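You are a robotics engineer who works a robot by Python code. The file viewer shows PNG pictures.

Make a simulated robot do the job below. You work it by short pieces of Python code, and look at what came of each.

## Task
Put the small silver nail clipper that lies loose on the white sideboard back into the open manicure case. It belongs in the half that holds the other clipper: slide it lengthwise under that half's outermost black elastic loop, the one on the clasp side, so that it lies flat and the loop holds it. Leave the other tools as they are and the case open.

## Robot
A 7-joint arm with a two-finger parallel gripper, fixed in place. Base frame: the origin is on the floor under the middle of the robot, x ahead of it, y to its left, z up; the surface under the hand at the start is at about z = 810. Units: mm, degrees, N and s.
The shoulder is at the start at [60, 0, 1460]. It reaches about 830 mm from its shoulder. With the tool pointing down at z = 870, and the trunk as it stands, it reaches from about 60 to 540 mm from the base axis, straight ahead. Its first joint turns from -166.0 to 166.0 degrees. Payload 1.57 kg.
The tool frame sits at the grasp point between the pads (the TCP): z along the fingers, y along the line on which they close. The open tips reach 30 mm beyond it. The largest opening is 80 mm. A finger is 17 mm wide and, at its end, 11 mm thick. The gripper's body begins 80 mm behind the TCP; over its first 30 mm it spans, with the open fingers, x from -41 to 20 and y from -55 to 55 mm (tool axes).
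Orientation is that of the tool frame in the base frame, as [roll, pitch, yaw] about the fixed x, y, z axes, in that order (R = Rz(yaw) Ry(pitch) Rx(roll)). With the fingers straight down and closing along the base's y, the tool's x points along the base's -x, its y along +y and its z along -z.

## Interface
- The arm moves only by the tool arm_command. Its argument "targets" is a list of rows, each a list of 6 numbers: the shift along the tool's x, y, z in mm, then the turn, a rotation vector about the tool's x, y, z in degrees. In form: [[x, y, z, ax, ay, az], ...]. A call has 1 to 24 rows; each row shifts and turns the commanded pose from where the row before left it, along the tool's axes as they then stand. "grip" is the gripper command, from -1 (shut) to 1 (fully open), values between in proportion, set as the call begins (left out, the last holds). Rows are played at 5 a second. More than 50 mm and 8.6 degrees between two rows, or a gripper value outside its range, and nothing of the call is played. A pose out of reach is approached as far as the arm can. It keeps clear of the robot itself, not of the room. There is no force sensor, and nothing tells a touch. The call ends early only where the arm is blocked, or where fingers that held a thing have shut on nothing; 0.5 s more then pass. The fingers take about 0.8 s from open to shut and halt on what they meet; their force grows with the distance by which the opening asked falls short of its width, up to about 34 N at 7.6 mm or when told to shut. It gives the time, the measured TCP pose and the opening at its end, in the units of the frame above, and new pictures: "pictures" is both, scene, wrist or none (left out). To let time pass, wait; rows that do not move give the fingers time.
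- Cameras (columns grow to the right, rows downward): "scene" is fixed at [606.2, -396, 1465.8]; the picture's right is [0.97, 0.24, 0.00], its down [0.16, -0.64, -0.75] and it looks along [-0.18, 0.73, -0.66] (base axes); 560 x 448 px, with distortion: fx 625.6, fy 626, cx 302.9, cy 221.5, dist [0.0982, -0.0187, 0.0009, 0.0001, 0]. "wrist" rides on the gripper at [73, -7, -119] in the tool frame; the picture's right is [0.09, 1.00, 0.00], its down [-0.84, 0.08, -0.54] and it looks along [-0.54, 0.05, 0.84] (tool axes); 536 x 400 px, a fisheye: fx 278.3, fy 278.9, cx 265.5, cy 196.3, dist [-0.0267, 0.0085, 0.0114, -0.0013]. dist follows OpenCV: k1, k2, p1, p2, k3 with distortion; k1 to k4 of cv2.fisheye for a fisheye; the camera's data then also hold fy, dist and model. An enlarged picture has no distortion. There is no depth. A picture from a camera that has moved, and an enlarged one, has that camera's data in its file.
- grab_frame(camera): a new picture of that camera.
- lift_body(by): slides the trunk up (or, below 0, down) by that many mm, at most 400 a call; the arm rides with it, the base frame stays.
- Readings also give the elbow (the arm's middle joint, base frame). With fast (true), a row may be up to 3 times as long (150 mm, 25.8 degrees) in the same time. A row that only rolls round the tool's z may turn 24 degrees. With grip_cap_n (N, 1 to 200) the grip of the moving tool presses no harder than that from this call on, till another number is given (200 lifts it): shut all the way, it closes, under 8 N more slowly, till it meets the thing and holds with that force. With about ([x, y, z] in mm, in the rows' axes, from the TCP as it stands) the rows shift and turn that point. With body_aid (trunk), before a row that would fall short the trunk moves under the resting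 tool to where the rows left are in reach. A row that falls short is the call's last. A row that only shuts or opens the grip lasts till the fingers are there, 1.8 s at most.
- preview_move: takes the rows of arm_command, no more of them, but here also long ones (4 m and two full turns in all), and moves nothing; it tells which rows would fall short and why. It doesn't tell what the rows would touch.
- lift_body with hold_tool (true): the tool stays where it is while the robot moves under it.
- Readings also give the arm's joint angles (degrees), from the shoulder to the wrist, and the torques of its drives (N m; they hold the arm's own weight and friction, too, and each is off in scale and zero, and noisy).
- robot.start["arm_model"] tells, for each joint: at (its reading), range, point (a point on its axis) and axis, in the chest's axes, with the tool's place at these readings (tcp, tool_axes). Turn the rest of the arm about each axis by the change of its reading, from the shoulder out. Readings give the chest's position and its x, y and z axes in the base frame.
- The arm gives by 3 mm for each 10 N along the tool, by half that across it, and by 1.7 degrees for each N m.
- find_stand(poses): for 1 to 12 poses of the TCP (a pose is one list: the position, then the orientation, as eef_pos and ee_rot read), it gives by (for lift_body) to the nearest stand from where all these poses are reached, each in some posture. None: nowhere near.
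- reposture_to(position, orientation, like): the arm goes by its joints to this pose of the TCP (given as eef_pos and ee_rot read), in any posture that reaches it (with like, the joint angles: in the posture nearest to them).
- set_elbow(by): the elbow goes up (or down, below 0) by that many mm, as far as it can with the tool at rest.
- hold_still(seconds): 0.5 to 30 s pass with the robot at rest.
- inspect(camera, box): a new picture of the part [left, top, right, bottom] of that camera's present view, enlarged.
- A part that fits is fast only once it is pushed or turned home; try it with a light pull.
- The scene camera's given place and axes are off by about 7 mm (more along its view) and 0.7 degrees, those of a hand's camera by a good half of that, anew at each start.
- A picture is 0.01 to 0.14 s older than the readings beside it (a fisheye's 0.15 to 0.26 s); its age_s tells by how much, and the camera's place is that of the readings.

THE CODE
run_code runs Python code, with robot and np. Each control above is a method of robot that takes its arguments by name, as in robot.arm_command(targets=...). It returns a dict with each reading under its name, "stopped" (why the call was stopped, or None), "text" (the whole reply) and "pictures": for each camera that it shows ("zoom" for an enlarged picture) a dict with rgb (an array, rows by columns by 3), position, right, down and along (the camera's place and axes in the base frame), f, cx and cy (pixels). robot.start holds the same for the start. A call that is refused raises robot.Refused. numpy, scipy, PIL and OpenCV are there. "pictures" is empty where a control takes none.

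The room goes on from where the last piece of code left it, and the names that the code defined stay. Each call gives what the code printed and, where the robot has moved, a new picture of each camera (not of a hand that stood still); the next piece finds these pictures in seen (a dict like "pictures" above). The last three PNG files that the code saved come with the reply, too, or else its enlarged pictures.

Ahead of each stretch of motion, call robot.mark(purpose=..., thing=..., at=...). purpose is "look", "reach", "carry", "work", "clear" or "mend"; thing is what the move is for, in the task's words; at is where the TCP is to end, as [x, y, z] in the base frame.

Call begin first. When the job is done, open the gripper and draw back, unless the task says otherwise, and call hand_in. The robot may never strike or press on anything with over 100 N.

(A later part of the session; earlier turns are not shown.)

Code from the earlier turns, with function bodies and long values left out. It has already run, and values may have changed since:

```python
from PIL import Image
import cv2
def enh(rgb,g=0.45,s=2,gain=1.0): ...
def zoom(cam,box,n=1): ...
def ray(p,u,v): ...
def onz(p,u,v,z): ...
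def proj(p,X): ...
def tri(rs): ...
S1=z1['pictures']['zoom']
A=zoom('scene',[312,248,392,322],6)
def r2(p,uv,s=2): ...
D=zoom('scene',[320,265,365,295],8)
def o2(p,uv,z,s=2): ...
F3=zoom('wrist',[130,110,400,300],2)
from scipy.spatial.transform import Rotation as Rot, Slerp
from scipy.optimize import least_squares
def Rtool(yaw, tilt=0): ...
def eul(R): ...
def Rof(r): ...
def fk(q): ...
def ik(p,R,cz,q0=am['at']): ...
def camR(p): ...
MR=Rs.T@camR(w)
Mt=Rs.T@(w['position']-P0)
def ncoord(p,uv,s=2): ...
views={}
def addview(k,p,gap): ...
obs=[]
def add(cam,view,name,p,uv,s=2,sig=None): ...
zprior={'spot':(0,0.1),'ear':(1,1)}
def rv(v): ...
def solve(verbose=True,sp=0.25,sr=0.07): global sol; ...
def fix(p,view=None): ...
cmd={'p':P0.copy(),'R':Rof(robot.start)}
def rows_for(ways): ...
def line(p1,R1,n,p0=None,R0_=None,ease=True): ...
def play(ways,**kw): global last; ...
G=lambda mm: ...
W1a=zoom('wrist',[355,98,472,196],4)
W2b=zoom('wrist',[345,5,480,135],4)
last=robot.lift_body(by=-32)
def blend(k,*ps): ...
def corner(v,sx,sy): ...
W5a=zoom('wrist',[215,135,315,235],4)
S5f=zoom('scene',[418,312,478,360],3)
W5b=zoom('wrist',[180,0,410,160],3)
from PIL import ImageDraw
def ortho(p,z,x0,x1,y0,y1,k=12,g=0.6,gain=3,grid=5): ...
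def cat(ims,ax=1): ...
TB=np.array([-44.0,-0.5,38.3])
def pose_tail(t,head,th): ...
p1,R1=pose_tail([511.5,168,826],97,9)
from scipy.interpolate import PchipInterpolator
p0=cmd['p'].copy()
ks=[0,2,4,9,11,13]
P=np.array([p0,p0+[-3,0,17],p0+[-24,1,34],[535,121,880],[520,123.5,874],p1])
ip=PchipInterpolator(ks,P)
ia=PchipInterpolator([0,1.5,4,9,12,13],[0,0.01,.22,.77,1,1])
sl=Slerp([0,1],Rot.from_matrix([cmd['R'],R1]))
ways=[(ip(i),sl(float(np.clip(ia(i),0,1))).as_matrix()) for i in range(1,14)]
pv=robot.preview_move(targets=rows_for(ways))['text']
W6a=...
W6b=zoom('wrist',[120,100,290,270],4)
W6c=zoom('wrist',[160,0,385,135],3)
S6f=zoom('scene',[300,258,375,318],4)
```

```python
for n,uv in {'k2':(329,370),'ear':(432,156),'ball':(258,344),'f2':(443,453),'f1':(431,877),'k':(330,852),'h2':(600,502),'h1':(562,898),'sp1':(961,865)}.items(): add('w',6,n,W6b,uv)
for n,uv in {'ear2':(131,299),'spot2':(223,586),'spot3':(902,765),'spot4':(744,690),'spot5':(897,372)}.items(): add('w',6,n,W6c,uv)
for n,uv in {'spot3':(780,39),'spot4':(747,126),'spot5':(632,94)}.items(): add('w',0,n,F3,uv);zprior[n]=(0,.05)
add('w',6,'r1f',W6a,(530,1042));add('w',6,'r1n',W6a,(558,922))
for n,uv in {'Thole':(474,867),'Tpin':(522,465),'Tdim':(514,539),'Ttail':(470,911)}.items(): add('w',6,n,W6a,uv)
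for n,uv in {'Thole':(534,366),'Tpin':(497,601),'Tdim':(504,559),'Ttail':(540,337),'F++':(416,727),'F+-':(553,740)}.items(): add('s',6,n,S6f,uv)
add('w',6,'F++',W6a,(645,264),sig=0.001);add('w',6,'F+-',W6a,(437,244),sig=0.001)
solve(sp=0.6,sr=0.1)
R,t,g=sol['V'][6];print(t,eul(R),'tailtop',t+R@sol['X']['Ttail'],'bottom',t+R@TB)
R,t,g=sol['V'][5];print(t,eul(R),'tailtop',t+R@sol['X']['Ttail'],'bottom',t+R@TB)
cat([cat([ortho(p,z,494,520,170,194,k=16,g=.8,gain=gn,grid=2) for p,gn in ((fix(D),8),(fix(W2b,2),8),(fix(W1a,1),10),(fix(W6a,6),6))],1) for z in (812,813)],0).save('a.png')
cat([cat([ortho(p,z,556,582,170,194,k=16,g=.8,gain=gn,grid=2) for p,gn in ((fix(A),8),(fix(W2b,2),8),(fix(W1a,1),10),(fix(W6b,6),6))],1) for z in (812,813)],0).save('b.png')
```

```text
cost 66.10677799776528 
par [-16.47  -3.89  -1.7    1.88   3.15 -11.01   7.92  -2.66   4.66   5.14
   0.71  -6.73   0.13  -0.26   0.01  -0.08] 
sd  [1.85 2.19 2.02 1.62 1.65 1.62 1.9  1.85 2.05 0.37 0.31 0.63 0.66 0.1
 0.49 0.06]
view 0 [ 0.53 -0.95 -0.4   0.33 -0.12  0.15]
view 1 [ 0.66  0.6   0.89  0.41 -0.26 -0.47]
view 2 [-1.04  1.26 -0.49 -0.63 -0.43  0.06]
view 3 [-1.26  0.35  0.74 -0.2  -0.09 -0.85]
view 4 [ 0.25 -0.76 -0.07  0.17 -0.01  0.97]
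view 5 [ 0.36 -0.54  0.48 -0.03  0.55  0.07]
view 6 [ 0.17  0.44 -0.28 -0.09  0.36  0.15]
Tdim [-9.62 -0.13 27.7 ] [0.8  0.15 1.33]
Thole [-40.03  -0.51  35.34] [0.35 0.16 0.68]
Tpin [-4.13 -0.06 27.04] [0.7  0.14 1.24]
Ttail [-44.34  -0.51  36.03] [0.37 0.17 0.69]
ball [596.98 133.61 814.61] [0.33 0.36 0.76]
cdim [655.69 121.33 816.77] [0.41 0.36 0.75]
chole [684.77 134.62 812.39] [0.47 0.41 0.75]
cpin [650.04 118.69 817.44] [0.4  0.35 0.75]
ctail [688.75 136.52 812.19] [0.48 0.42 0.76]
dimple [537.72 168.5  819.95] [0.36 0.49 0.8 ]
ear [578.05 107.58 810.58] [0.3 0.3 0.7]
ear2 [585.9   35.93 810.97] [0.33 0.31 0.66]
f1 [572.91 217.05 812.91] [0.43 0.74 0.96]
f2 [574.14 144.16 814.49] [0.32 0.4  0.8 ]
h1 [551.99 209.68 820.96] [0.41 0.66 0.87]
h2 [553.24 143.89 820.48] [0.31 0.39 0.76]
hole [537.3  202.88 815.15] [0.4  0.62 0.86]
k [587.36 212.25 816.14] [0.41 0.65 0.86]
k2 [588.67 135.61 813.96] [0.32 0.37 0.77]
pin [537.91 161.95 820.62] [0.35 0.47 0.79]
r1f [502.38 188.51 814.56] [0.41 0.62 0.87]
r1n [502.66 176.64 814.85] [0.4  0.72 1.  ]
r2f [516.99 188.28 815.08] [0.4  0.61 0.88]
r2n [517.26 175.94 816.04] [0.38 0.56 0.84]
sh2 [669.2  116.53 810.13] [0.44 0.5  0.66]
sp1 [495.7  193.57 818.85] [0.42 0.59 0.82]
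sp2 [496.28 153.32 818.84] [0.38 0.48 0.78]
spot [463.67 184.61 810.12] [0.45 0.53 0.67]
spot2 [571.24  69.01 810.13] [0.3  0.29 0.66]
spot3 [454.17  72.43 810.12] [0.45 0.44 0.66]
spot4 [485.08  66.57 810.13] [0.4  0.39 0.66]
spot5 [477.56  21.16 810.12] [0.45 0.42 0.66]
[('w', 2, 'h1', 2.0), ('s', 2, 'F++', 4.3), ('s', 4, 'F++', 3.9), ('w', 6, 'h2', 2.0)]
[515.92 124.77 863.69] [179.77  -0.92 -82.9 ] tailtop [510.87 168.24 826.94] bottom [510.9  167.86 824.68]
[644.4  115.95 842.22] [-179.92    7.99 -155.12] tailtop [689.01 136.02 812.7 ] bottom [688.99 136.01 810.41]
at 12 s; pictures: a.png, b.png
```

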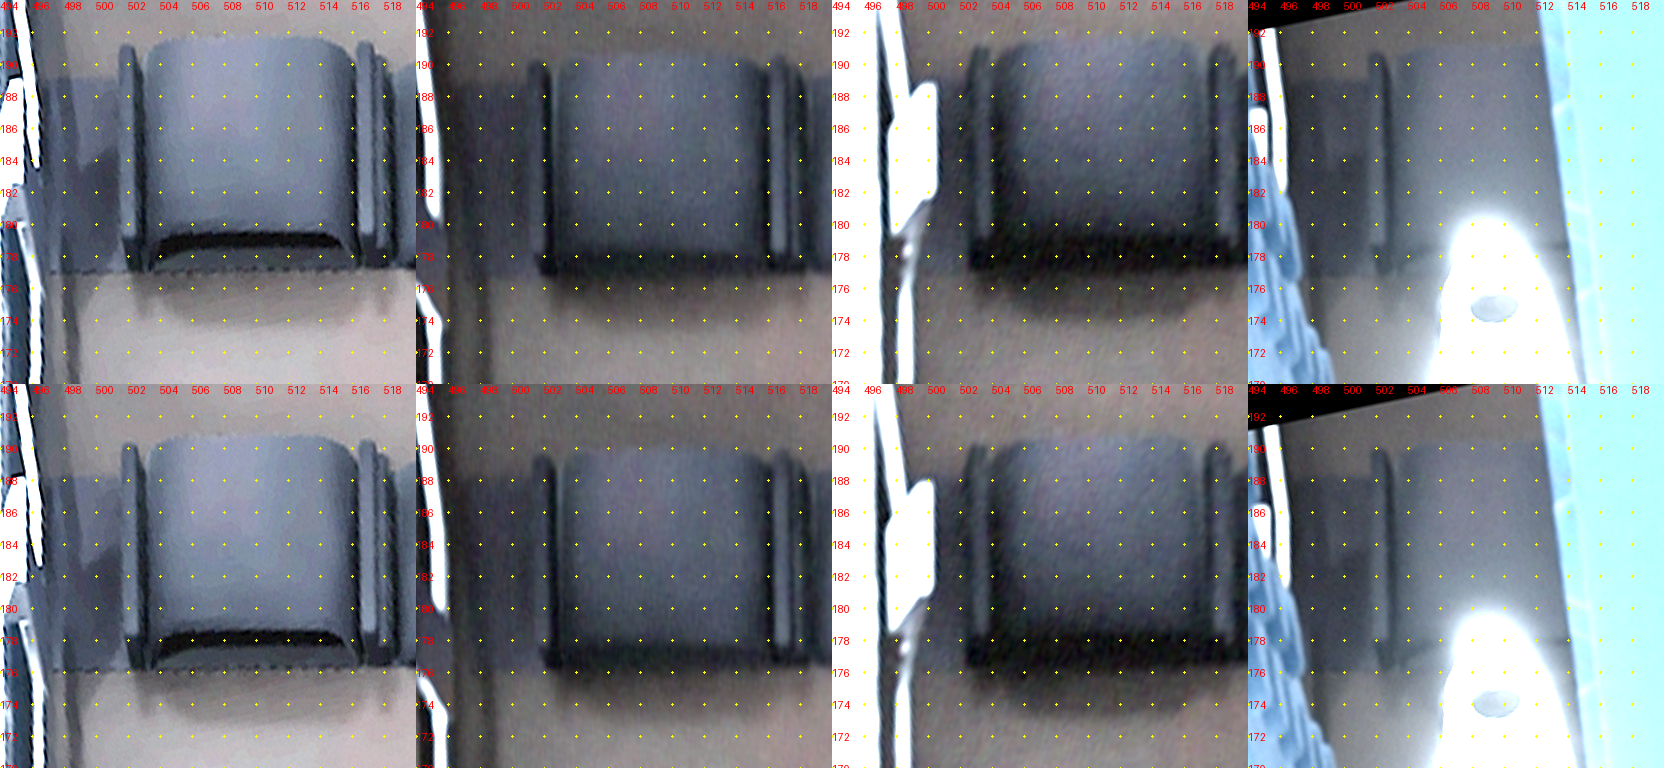

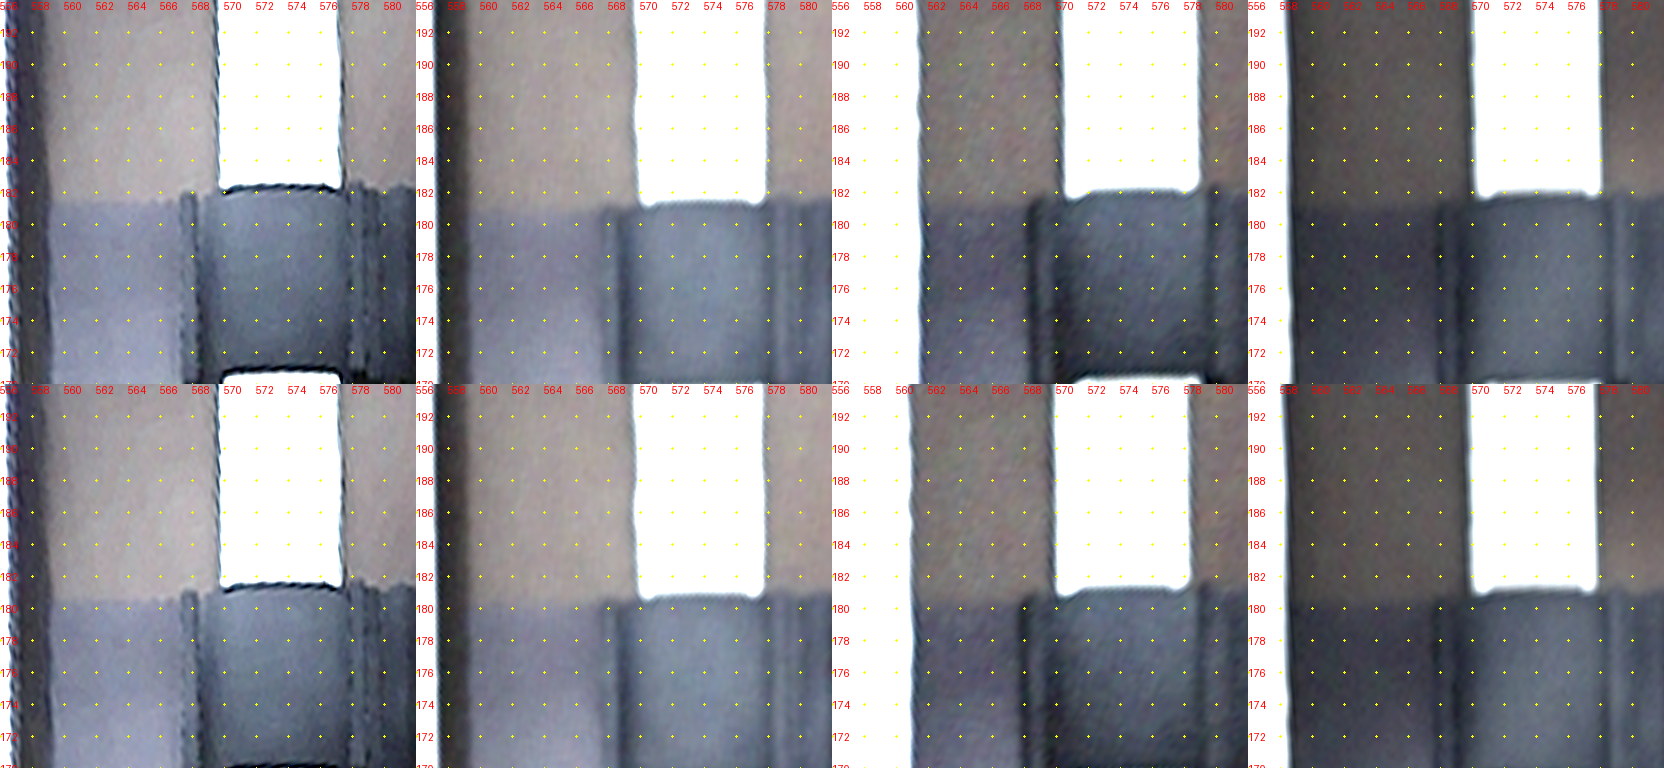

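```python
def patch(p,X,h=5,k=10):
    a=np.arange(-h,h+1e-6,1/k);U,V=np.meshgrid(a,a)
    P=np.stack([X[0]+U,X[1]+V,np.full_like(U,X[2])],-1)-p['position']
    u=(P@p['right'])/(P@p['along'])*p['f']+p['cx'];v=(P@p['down'])/(P@p['along'])*p['f']+p['cy']
    return cv2.remap(p['rgb'].mean(2).astype(np.float32),u.astype(np.float32),v.astype(np.float32),cv2.INTER_CUBIC)
def track(names=('k2','ball','f2','f1','k','h2','ear')):
    p=zoom('wrist',[95,75,290,270],2);q=fix(p);ref=fix(W6b,6)
    Rt=camR(p)@MR.T;tt=(p['position']-Rt@Mt+np.array(last['eef_pos']))/2
    O=[]
    for n in names:
        X=sol['X'][n];X=onz(ref,*proj(ref,X)[0],X[2])
        m=cv2.matchTemplate(patch(q,X,9),patch(ref,X,4),cv2.TM_CCOEFF_NORMED);_,sc,_,(i,j)=cv2.minMaxLoc(m)
        Y=X+[i/10-5,j/10-5,0];c=np.stack([q['right'],q['down'],q['along']])@(Y-q['position']);O.append((n,X,c/np.linalg.norm(c),sc))
    def res(x):
        R=Rt@rv(x[:3]/1000);t=tt+x[3:];r=[]
        for n,X,c,sc in O:
            e=(R@sol['MR']).T@(X-t-R@sol['Mt']);r+=list((e/np.linalg.norm(e)-c)/0.0004)
        return np.r_[r,x[:3]/1.5,x[3:]/0.8]
    s=least_squares(res,np.zeros(6),loss='soft_l1');R=Rt@rv(s.x[:3]/1000);t=tt+s.x[3:]
    print('track',s.x,[(o[0],round(o[3],2),round(float(np.linalg.norm(s.fun[3*i:3*i+3])),1)) for i,o in enumerate(O)])
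    print('tcp',t,eul(R),'tail bottom',t+R@(TB+[0,0,.3]))
    return R,t
def look():
    a=zoom('wrist',[215,135,315,235],4);b=zoom('wrist',[232,190,292,250],6);s=zoom('scene',[300,258,375,318],4)
    enh(b['rgb'],.7,2,2.5).save('a.png');enh(s['rgb'],0.6,2,2).save('b.png')
    g=lambda p:p['rgb'].mean(2).astype(np.float32)
    for nm,p,r,(x0,y0,x1,y1) in (('tail in grip',a,W6a,(215,420,262,460)),('head in grip',a,W6a,(225,142,310,178)),('case in scene',s,S6f,(410,75,540,160))):
        m=cv2.matchTemplate(g(p),g(r)[y0:y1,x0:x1],cv2.TM_CCOEFF_NORMED);_,sc,_,(i,j)=cv2.minMaxLoc(m);print(nm,i-x0,j-y0,round(sc,2))
    return a,b,s
ways=[pose_tail(t,97,9) for t in ([511.3,171,823],[511.2,173,819],[511.2,173.3,816],[511.2,173.4,814.6])]
play(ways)
T7=track();L7=look()
```

```text
time: 13.5
eef_pos: [515.3, 131.3, 851.5]
ee_rot: [179.9, -1.1, -83.1]
finger_gap: 10.3
joint angles: [7.8, 36.0, -38.1, 77.8, 21.3, -106.9, -66.0]
joint torques: [0.3, 7.62, 1.79, 2.97, 0.02, -0.12, 0.16]
elbow: [255.0, -6.5, 1020.2]
joints allow a turn about the tool's z of: [260.0, -120.0]
trunk travel left (down, up): [-623.0, 367.0]
chest position: [0.2, 0.7, 1247.5]
chest axes: [[1.0, 0.0, 0.0001], [0.0, 1.0, 0.0001], [-0.0001, -0.0001, 1.0]]
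cmd [515.98 130.34 853.66] [-180.   -1.  -83.] stopped None
track [ 0.02  0.89  0.66  0.41 -0.36  0.64] [('k2', 1.0, 0.5), ('ball', 0.99, 0.4), ('f2', 1.0, 1.3), ('f1', 1.0, 0.5), ('k', 1.0, 0.5), ('h2', 0.99, 0.9), ('ear', 1.0, 0.6)]
tcp [516.13 130.8  852.36] [179.92  -0.88 -82.96] tail bottom [511.26 173.93 813.09]
tail in grip 0 0 1.0
head in grip -1 0 0.81
case in scene 0 0 1.0
at 14 s; pictures: scene, wrist, a.png, b.png
```

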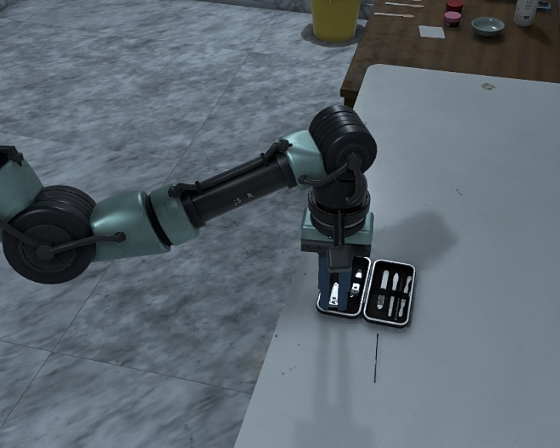

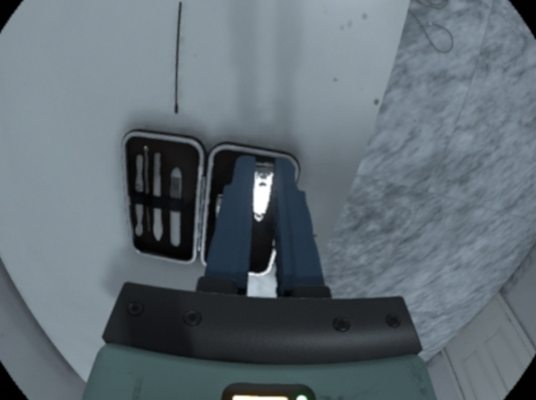

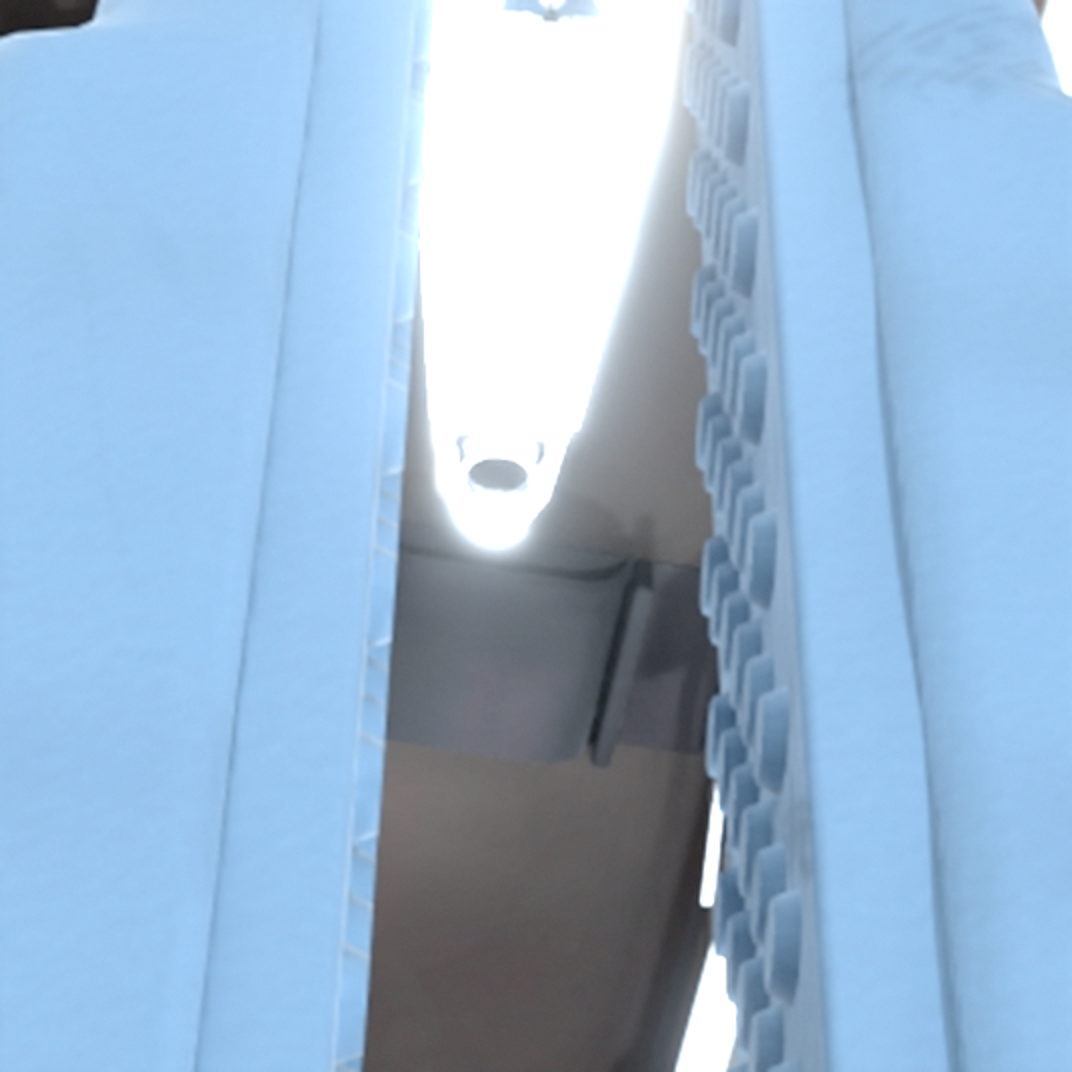

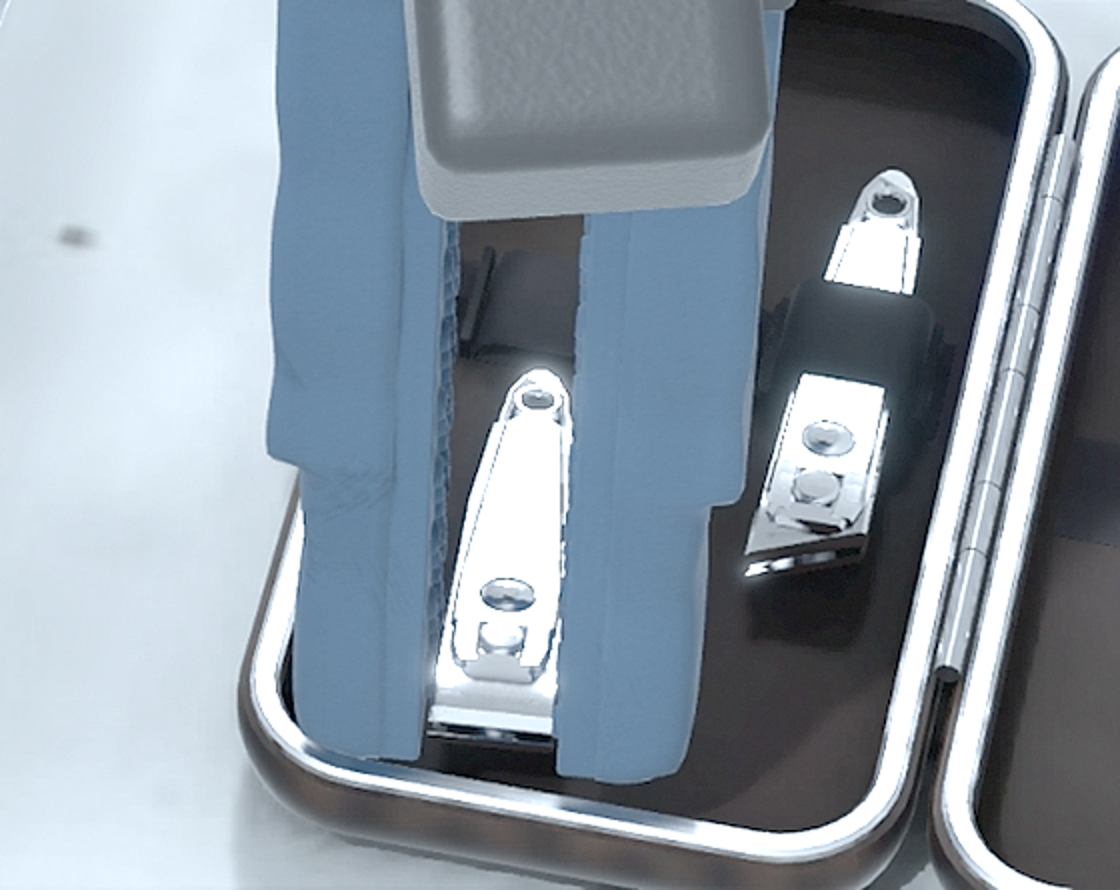

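```python
robot.mark(purpose='work',thing='small silver nail clipper under the outermost elastic loop',at=[float(x) for x in pose_tail([508.5,195,813],97,2)[0]])
ways=[pose_tail(t,97,9) for t in ([510.8,173.7,813.8],[510.6,174.8,813.7],[510.4,176.2,813.7],[510.2,177.7,813.7],[510.1,179,813.8])]
play(ways)
T8=track();L8=look()
```

```text
time: 14.8
eef_pos: [514.3, 137.8, 849.6]
ee_rot: [179.8, -1.1, -83.1]
finger_gap: 10.3
joint angles: [7.0, 36.1, -38.2, 77.4, 21.3, -106.6, -65.3]
joint torques: [-1.1, 8.6, 1.97, 2.85, 0.06, -0.05, 0.22]
elbow: [262.4, -8.0, 1016.2]
joints allow a turn about the tool's z of: [260.0, -120.0]
trunk travel left (down, up): [-623.0, 367.0]
chest position: [0.3, 0.8, 1247.5]
chest axes: [[1.0, 0.0, 0.0], [0.0, 1.0, 0.0], [0.0, 0.0, 1.0]]
cmd [514.88 135.94 852.86] [-180.   -1.  -83.] stopped None
track [-0.09  0.15 -4.54 -0.33 -2.46 -0.41] [('k2', 1.0, 0.7), ('ball', 0.99, 1.5), ('f2', 1.0, 0.5), ('f1', 1.0, 0.5), ('k', 1.0, 0.7), ('h2', 0.98, 0.3), ('ear', 1.0, 6.5)]
tcp [514.4  135.72 849.96] [179.78  -0.85 -82.72] tail bottom [509.25 178.84 810.7 ]
tail in grip 0 47 0.5
head in grip -202 -122 0.59
case in scene 3 -3 0.98
at 15 s; pictures: scene, wrist, a.png, b.png
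```

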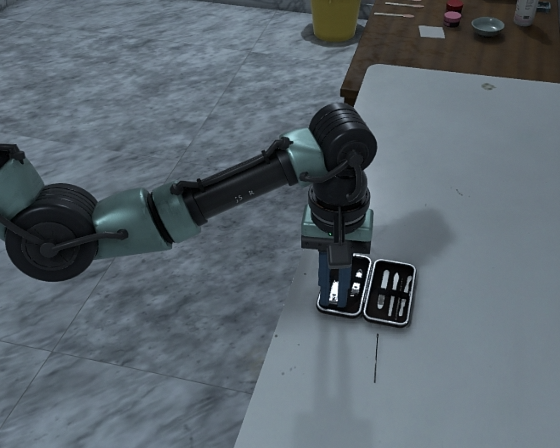

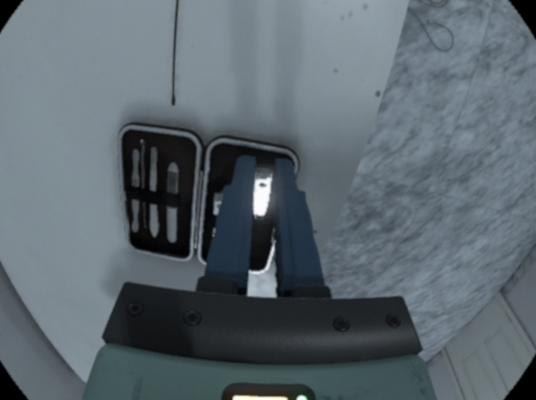

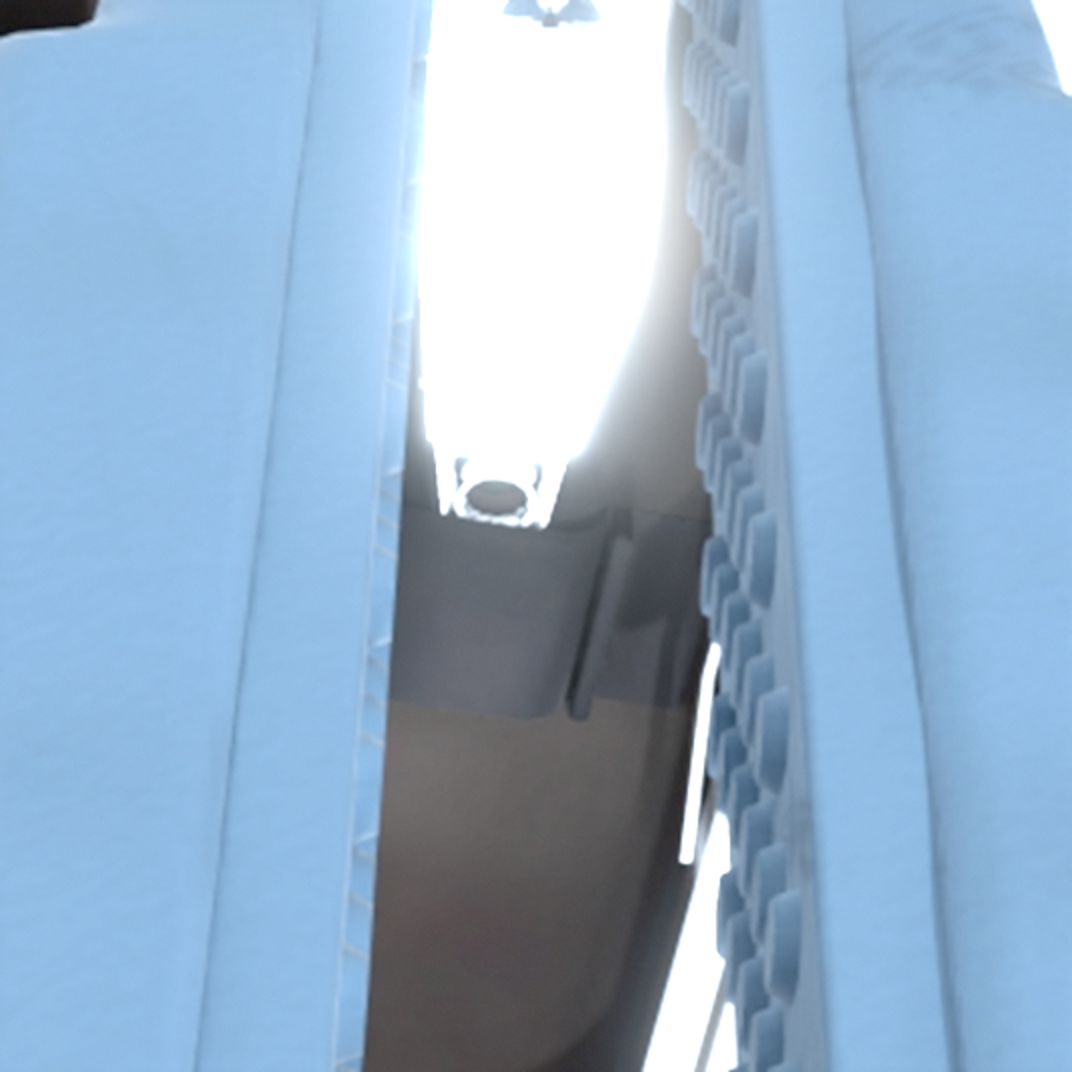

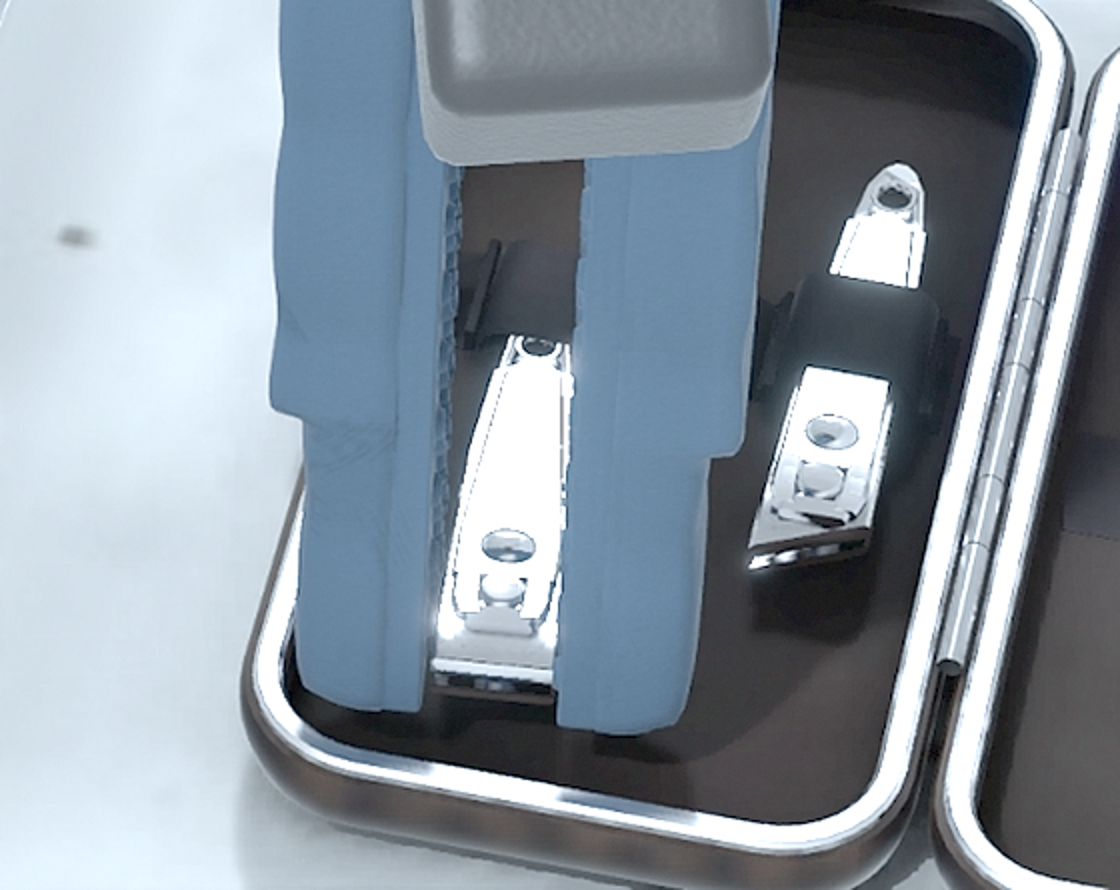

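```python
def caseshift():
    p=fix(zoom('scene',[305,240,430,340],2));ref=fix(S1);a=[];b=[]
    for n in ('ball','f2','f1','k','k2','hole'):
        X=sol['X'][n];m=cv2.matchTemplate(patch(p,X+[*CS[1],0],14),patch(ref,X,5),cv2.TM_CCOEFF_NORMED);_,sc,_,(i,j)=cv2.minMaxLoc(m)
        if sc>.8:a.append(X[:2]);b.append(X[:2]+CS[1]+[i/10-9,j/10-9])
    a=np.array(a)-[510,182];b=np.array(b)-[510,182]
    f=lambda x:(a@np.array([[np.cos(x[0]),np.sin(x[0])],[-np.sin(x[0]),np.cos(x[0])]])+x[1:]-b).ravel()
    s=least_squares(f,np.zeros(3),loss='soft_l1',f_scale=.2);print('case turned',np.degrees(s.x[0]),'loop shift',s.x[1:],len(a),np.abs(s.fun).max());return s.x[0],s.x[1:]
def cmove(X):
    return np.array([510,182,0])+rv([0,0,CS[0]])@(np.array(X,float)-[510,182,0])+[*CS[1],0]
def track(names=('k2','ball','f2','f1','k','h2','ear')):
    p=zoom('wrist',[95,65,290,260],2);q=fix(p);ref=fix(W6b,6)
    Rt=camR(p)@MR.T;tt=(p['position']-Rt@Mt+np.array(last['eef_pos']))/2
    O=[]
    for n in names:
        X0=sol['X'][n];X=X0 if n=='ear' else cmove(X0)
        m=cv2.matchTemplate(patch(q,X,9),patch(ref,X0,4),cv2.TM_CCOEFF_NORMED);_,sc,_,(i,j)=cv2.minMaxLoc(m)
        Y=X+[i/10-5,j/10-5,0];c=np.stack([q['right'],q['down'],q['along']])@(Y-q['position'])
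        if sc>.85: O.append((n,X,c/np.linalg.norm(c),sc))
    def res(x):
        R=Rt@rv(x[:3]/1000);t=tt+x[3:];r=[]
        for n,X,c,sc in O:
            e=(R@sol['MR']).T@(X-t-R@sol['Mt']);r+=list((e/np.linalg.norm(e)-c)/0.0004)
        return np.r_[r,x[:3]/1.5,x[3:]/0.8]
    s=least_squares(res,np.zeros(6),loss='soft_l1');R=Rt@rv(s.x[:3]/1000);t=tt+s.x[3:]
    print('track',s.x,[(o[0],round(o[3],2),round(float(np.linalg.norm(s.fun[3*i:3*i+3])),1)) for i,o in enumerate(O)])
    print('tcp',t,eul(R),'tip centre',t+30*R[:,2])
    return R,t
def wfix(p,T):
    R=T[0]@sol['MR'];q=dict(p);q.update(position=T[1]+T[0]@sol['Mt'],right=R[:,0],down=R[:,1],along=R[:,2]);return q
CS=(0,np.zeros(2));CS=caseshift();T8=track()
print('hole',o2(wfix(L8[1],T8),(497,497),815.4),o2(fix(L8[2]),(538,346),815.4),'loop centre',cmove([509.8,182.3,813]))
print('rib far',o2(wfix(L8[1],T8),(580,719),815),cmove(sol['X']['r1f']))
enh(L8[0]['rgb'],1,2,1.3).save('a.png')
```

```text
case turned -0.27657058379895905 loop shift [0.24 1.  ] 6 0.04535513657411627
track [-0.06  1.06 -0.53 -0.42 -1.82  0.08] [('k2', 1.0, 0.2), ('ball', 0.99, 0.3), ('f2', 1.0, 0.7), ('f1', 1.0, 0.5), ('k', 1.0, 0.4), ('h2', 0.99, 1.2), ('ear', 0.99, 0.3)]
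tcp [514.31 136.35 850.45] [179.79  -0.91 -82.95] tip centre [514.26 135.87 820.45]
hole [509.61 176.19 815.4 ] [509.34 177.15 815.4 ] loop centre [510.04 183.3  813.  ]
rib far [502.63 189.4  815.  ] [502.65 189.55 814.56]
at 15 s; pictures: a.png
```

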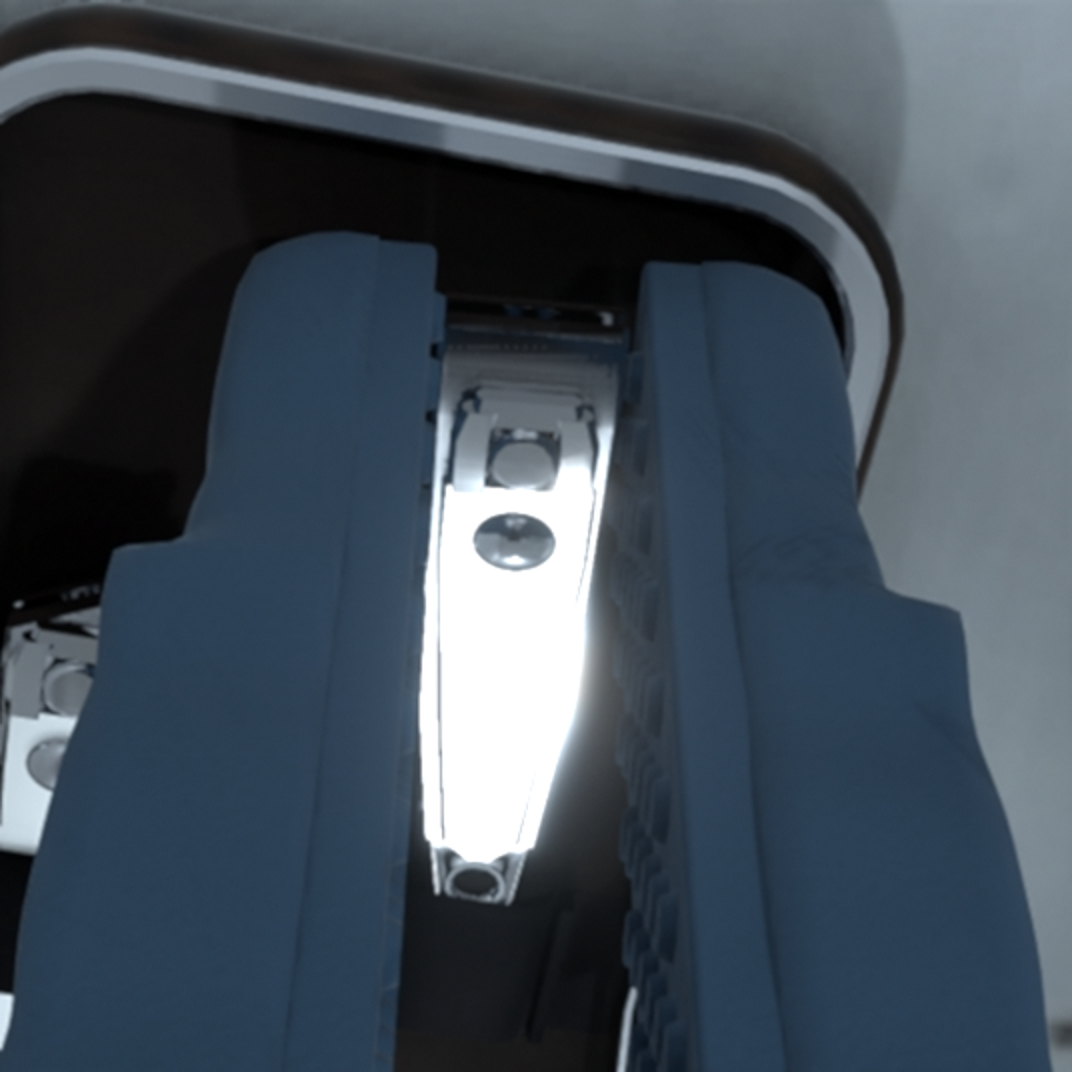

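```python
TB=np.array([-44.4,-0.5,36.7])
def pose_tail(t,head,tl):
    R=Rtool(head,tl);return np.array(t,float)-R@TB,R
def look():
    a=zoom('wrist',[215,140,325,250],4);s=zoom('scene',[300,255,375,315],4)
    enh(a['rgb'],.7,2,1.6).save('a.png');enh(s['rgb'],0.6,2,1.6).save('b.png');return a,s
t0=cmd['p']+cmd['R']@TB;print(t0)
ways=[pose_tail(t0+d,97,tl) for d,tl in (([.5,1.3,.1],.7),([.6,3,.1],.3),([.5,4.7,.1],-.2),([.4,6.4,.1],-.7),([.3,8,.1],-1.2))]
play(ways)
CS=caseshift();T9=track();L9=look()
```

```text
[510.05 179.42 815.39]
time: 16.1
eef_pos: [515.3, 143.4, 849.0]
ee_rot: [-179.9, 0.9, -83.2]
finger_gap: 10.3
joint angles: [6.7, 35.8, -37.4, 77.3, 22.6, -105.5, -65.4]
joint torques: [-0.83, 8.7, 1.86, 2.92, 0.06, -0.03, 0.19]
elbow: [258.4, -2.5, 1017.6]
joints allow a turn about the tool's z of: [260.0, -120.0]
trunk travel left (down, up): [-623.0, 367.0]
chest position: [0.3, 0.9, 1247.5]
chest axes: [[1.0, 0.0, 0.0], [0.0, 1.0, -0.0001], [0.0, 0.0001, 1.0]]
cmd [515.36 142.54 851.25] [180.    1.2 -83. ] stopped None
case turned -2.2093416610302357 loop shift [0.6  4.67] 6 0.14622536524913698
track [ 0.48  0.31  9.04 -1.3  -0.49  0.94] [('k2', 1.0, 1.5), ('ball', 1.0, 0.4), ('f2', 1.0, 2.1), ('f1', 1.0, 1.3), ('k', 1.0, 1.2), ('h2', 0.98, 0.8), ('ear', 0.99, 16.6)]
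tcp [513.77 142.85 850.34] [-179.99    1.08  -83.47] tip centre [513.71 143.42 820.34]
at 16 s; pictures: scene, wrist, a.png, b.png
```

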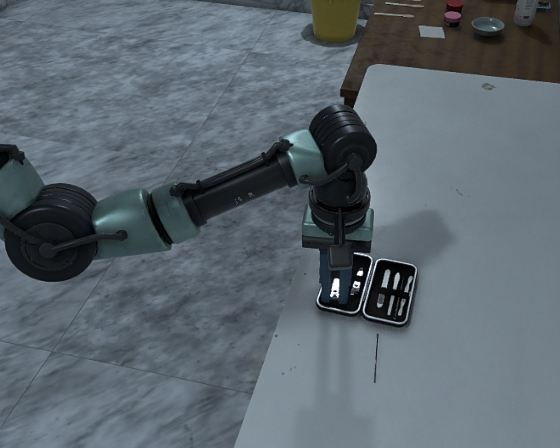

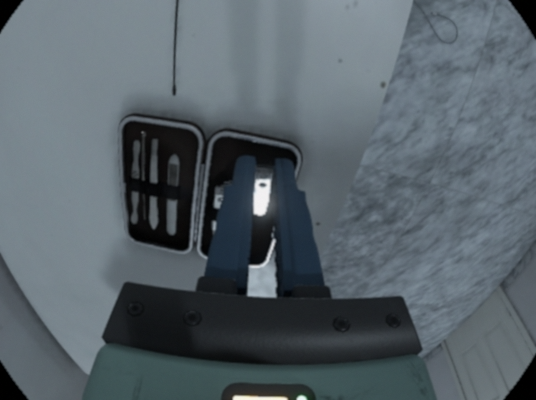

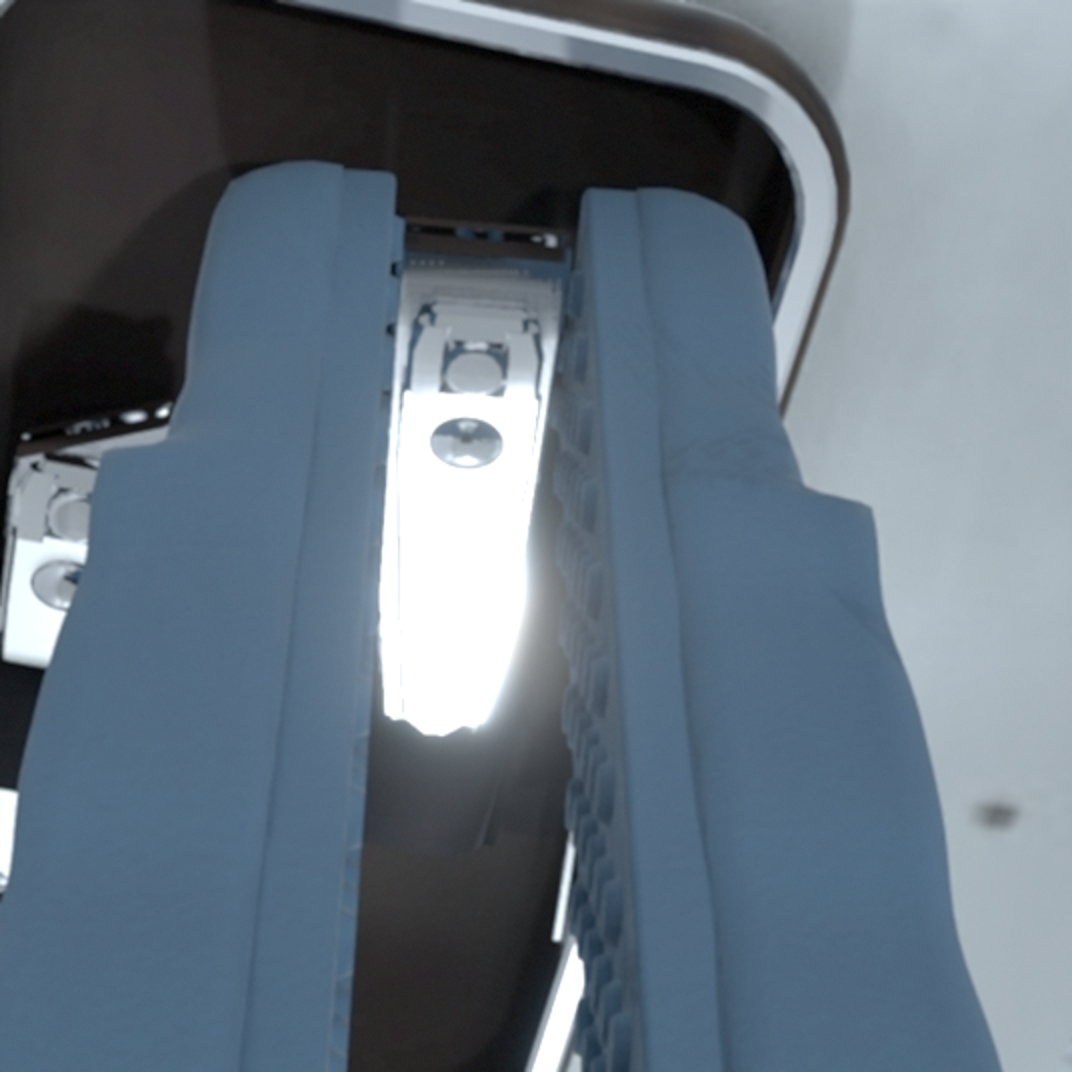

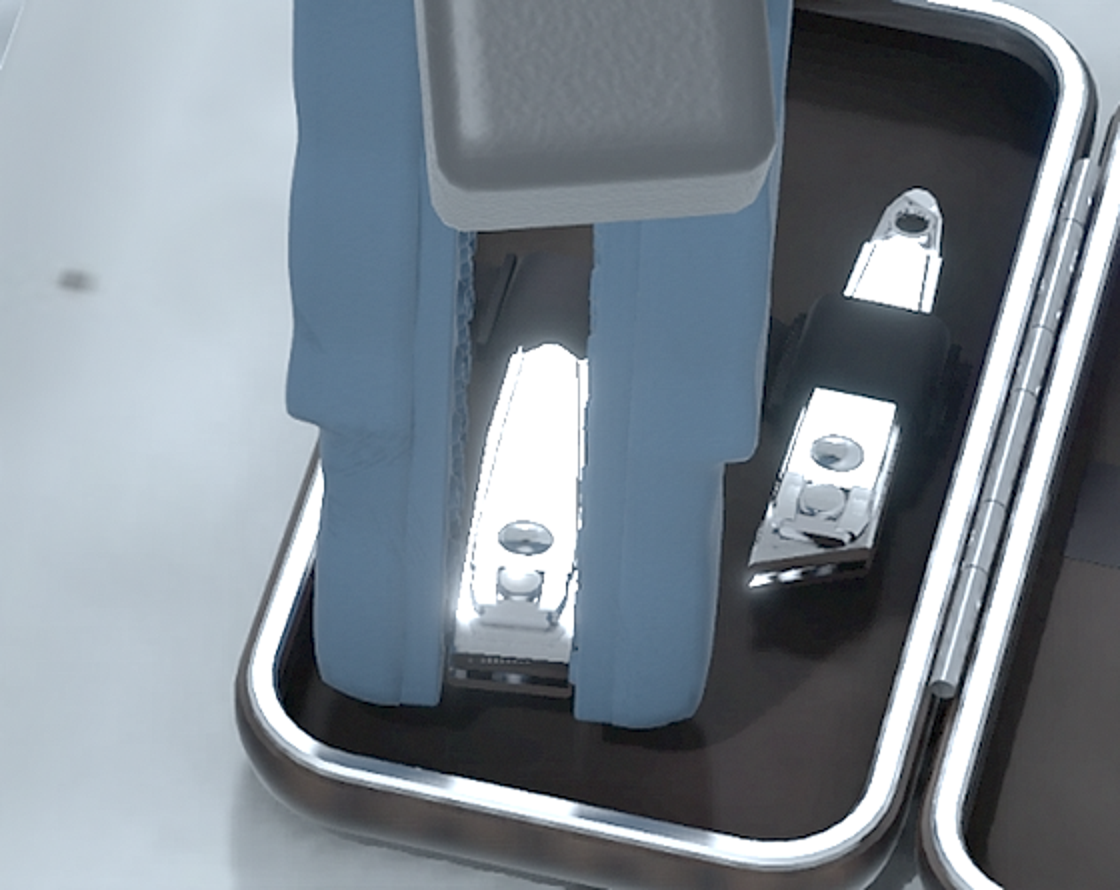

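```python
Z1=zoom('wrist',[240,195,285,240],8);enh(Z1['rgb'],.7,2,1).save('a.png')
Z2=zoom('scene',[325,268,350,288],8);enh(Z2['rgb'],.6,2,1).save('b.png')
Z3=zoom('wrist',[110,30,400,280],2);enh(Z3['rgb'],.8,2,1.5).save('c.png')
```

```text
at 16 s; pictures: a.png, b.png, c.png
```

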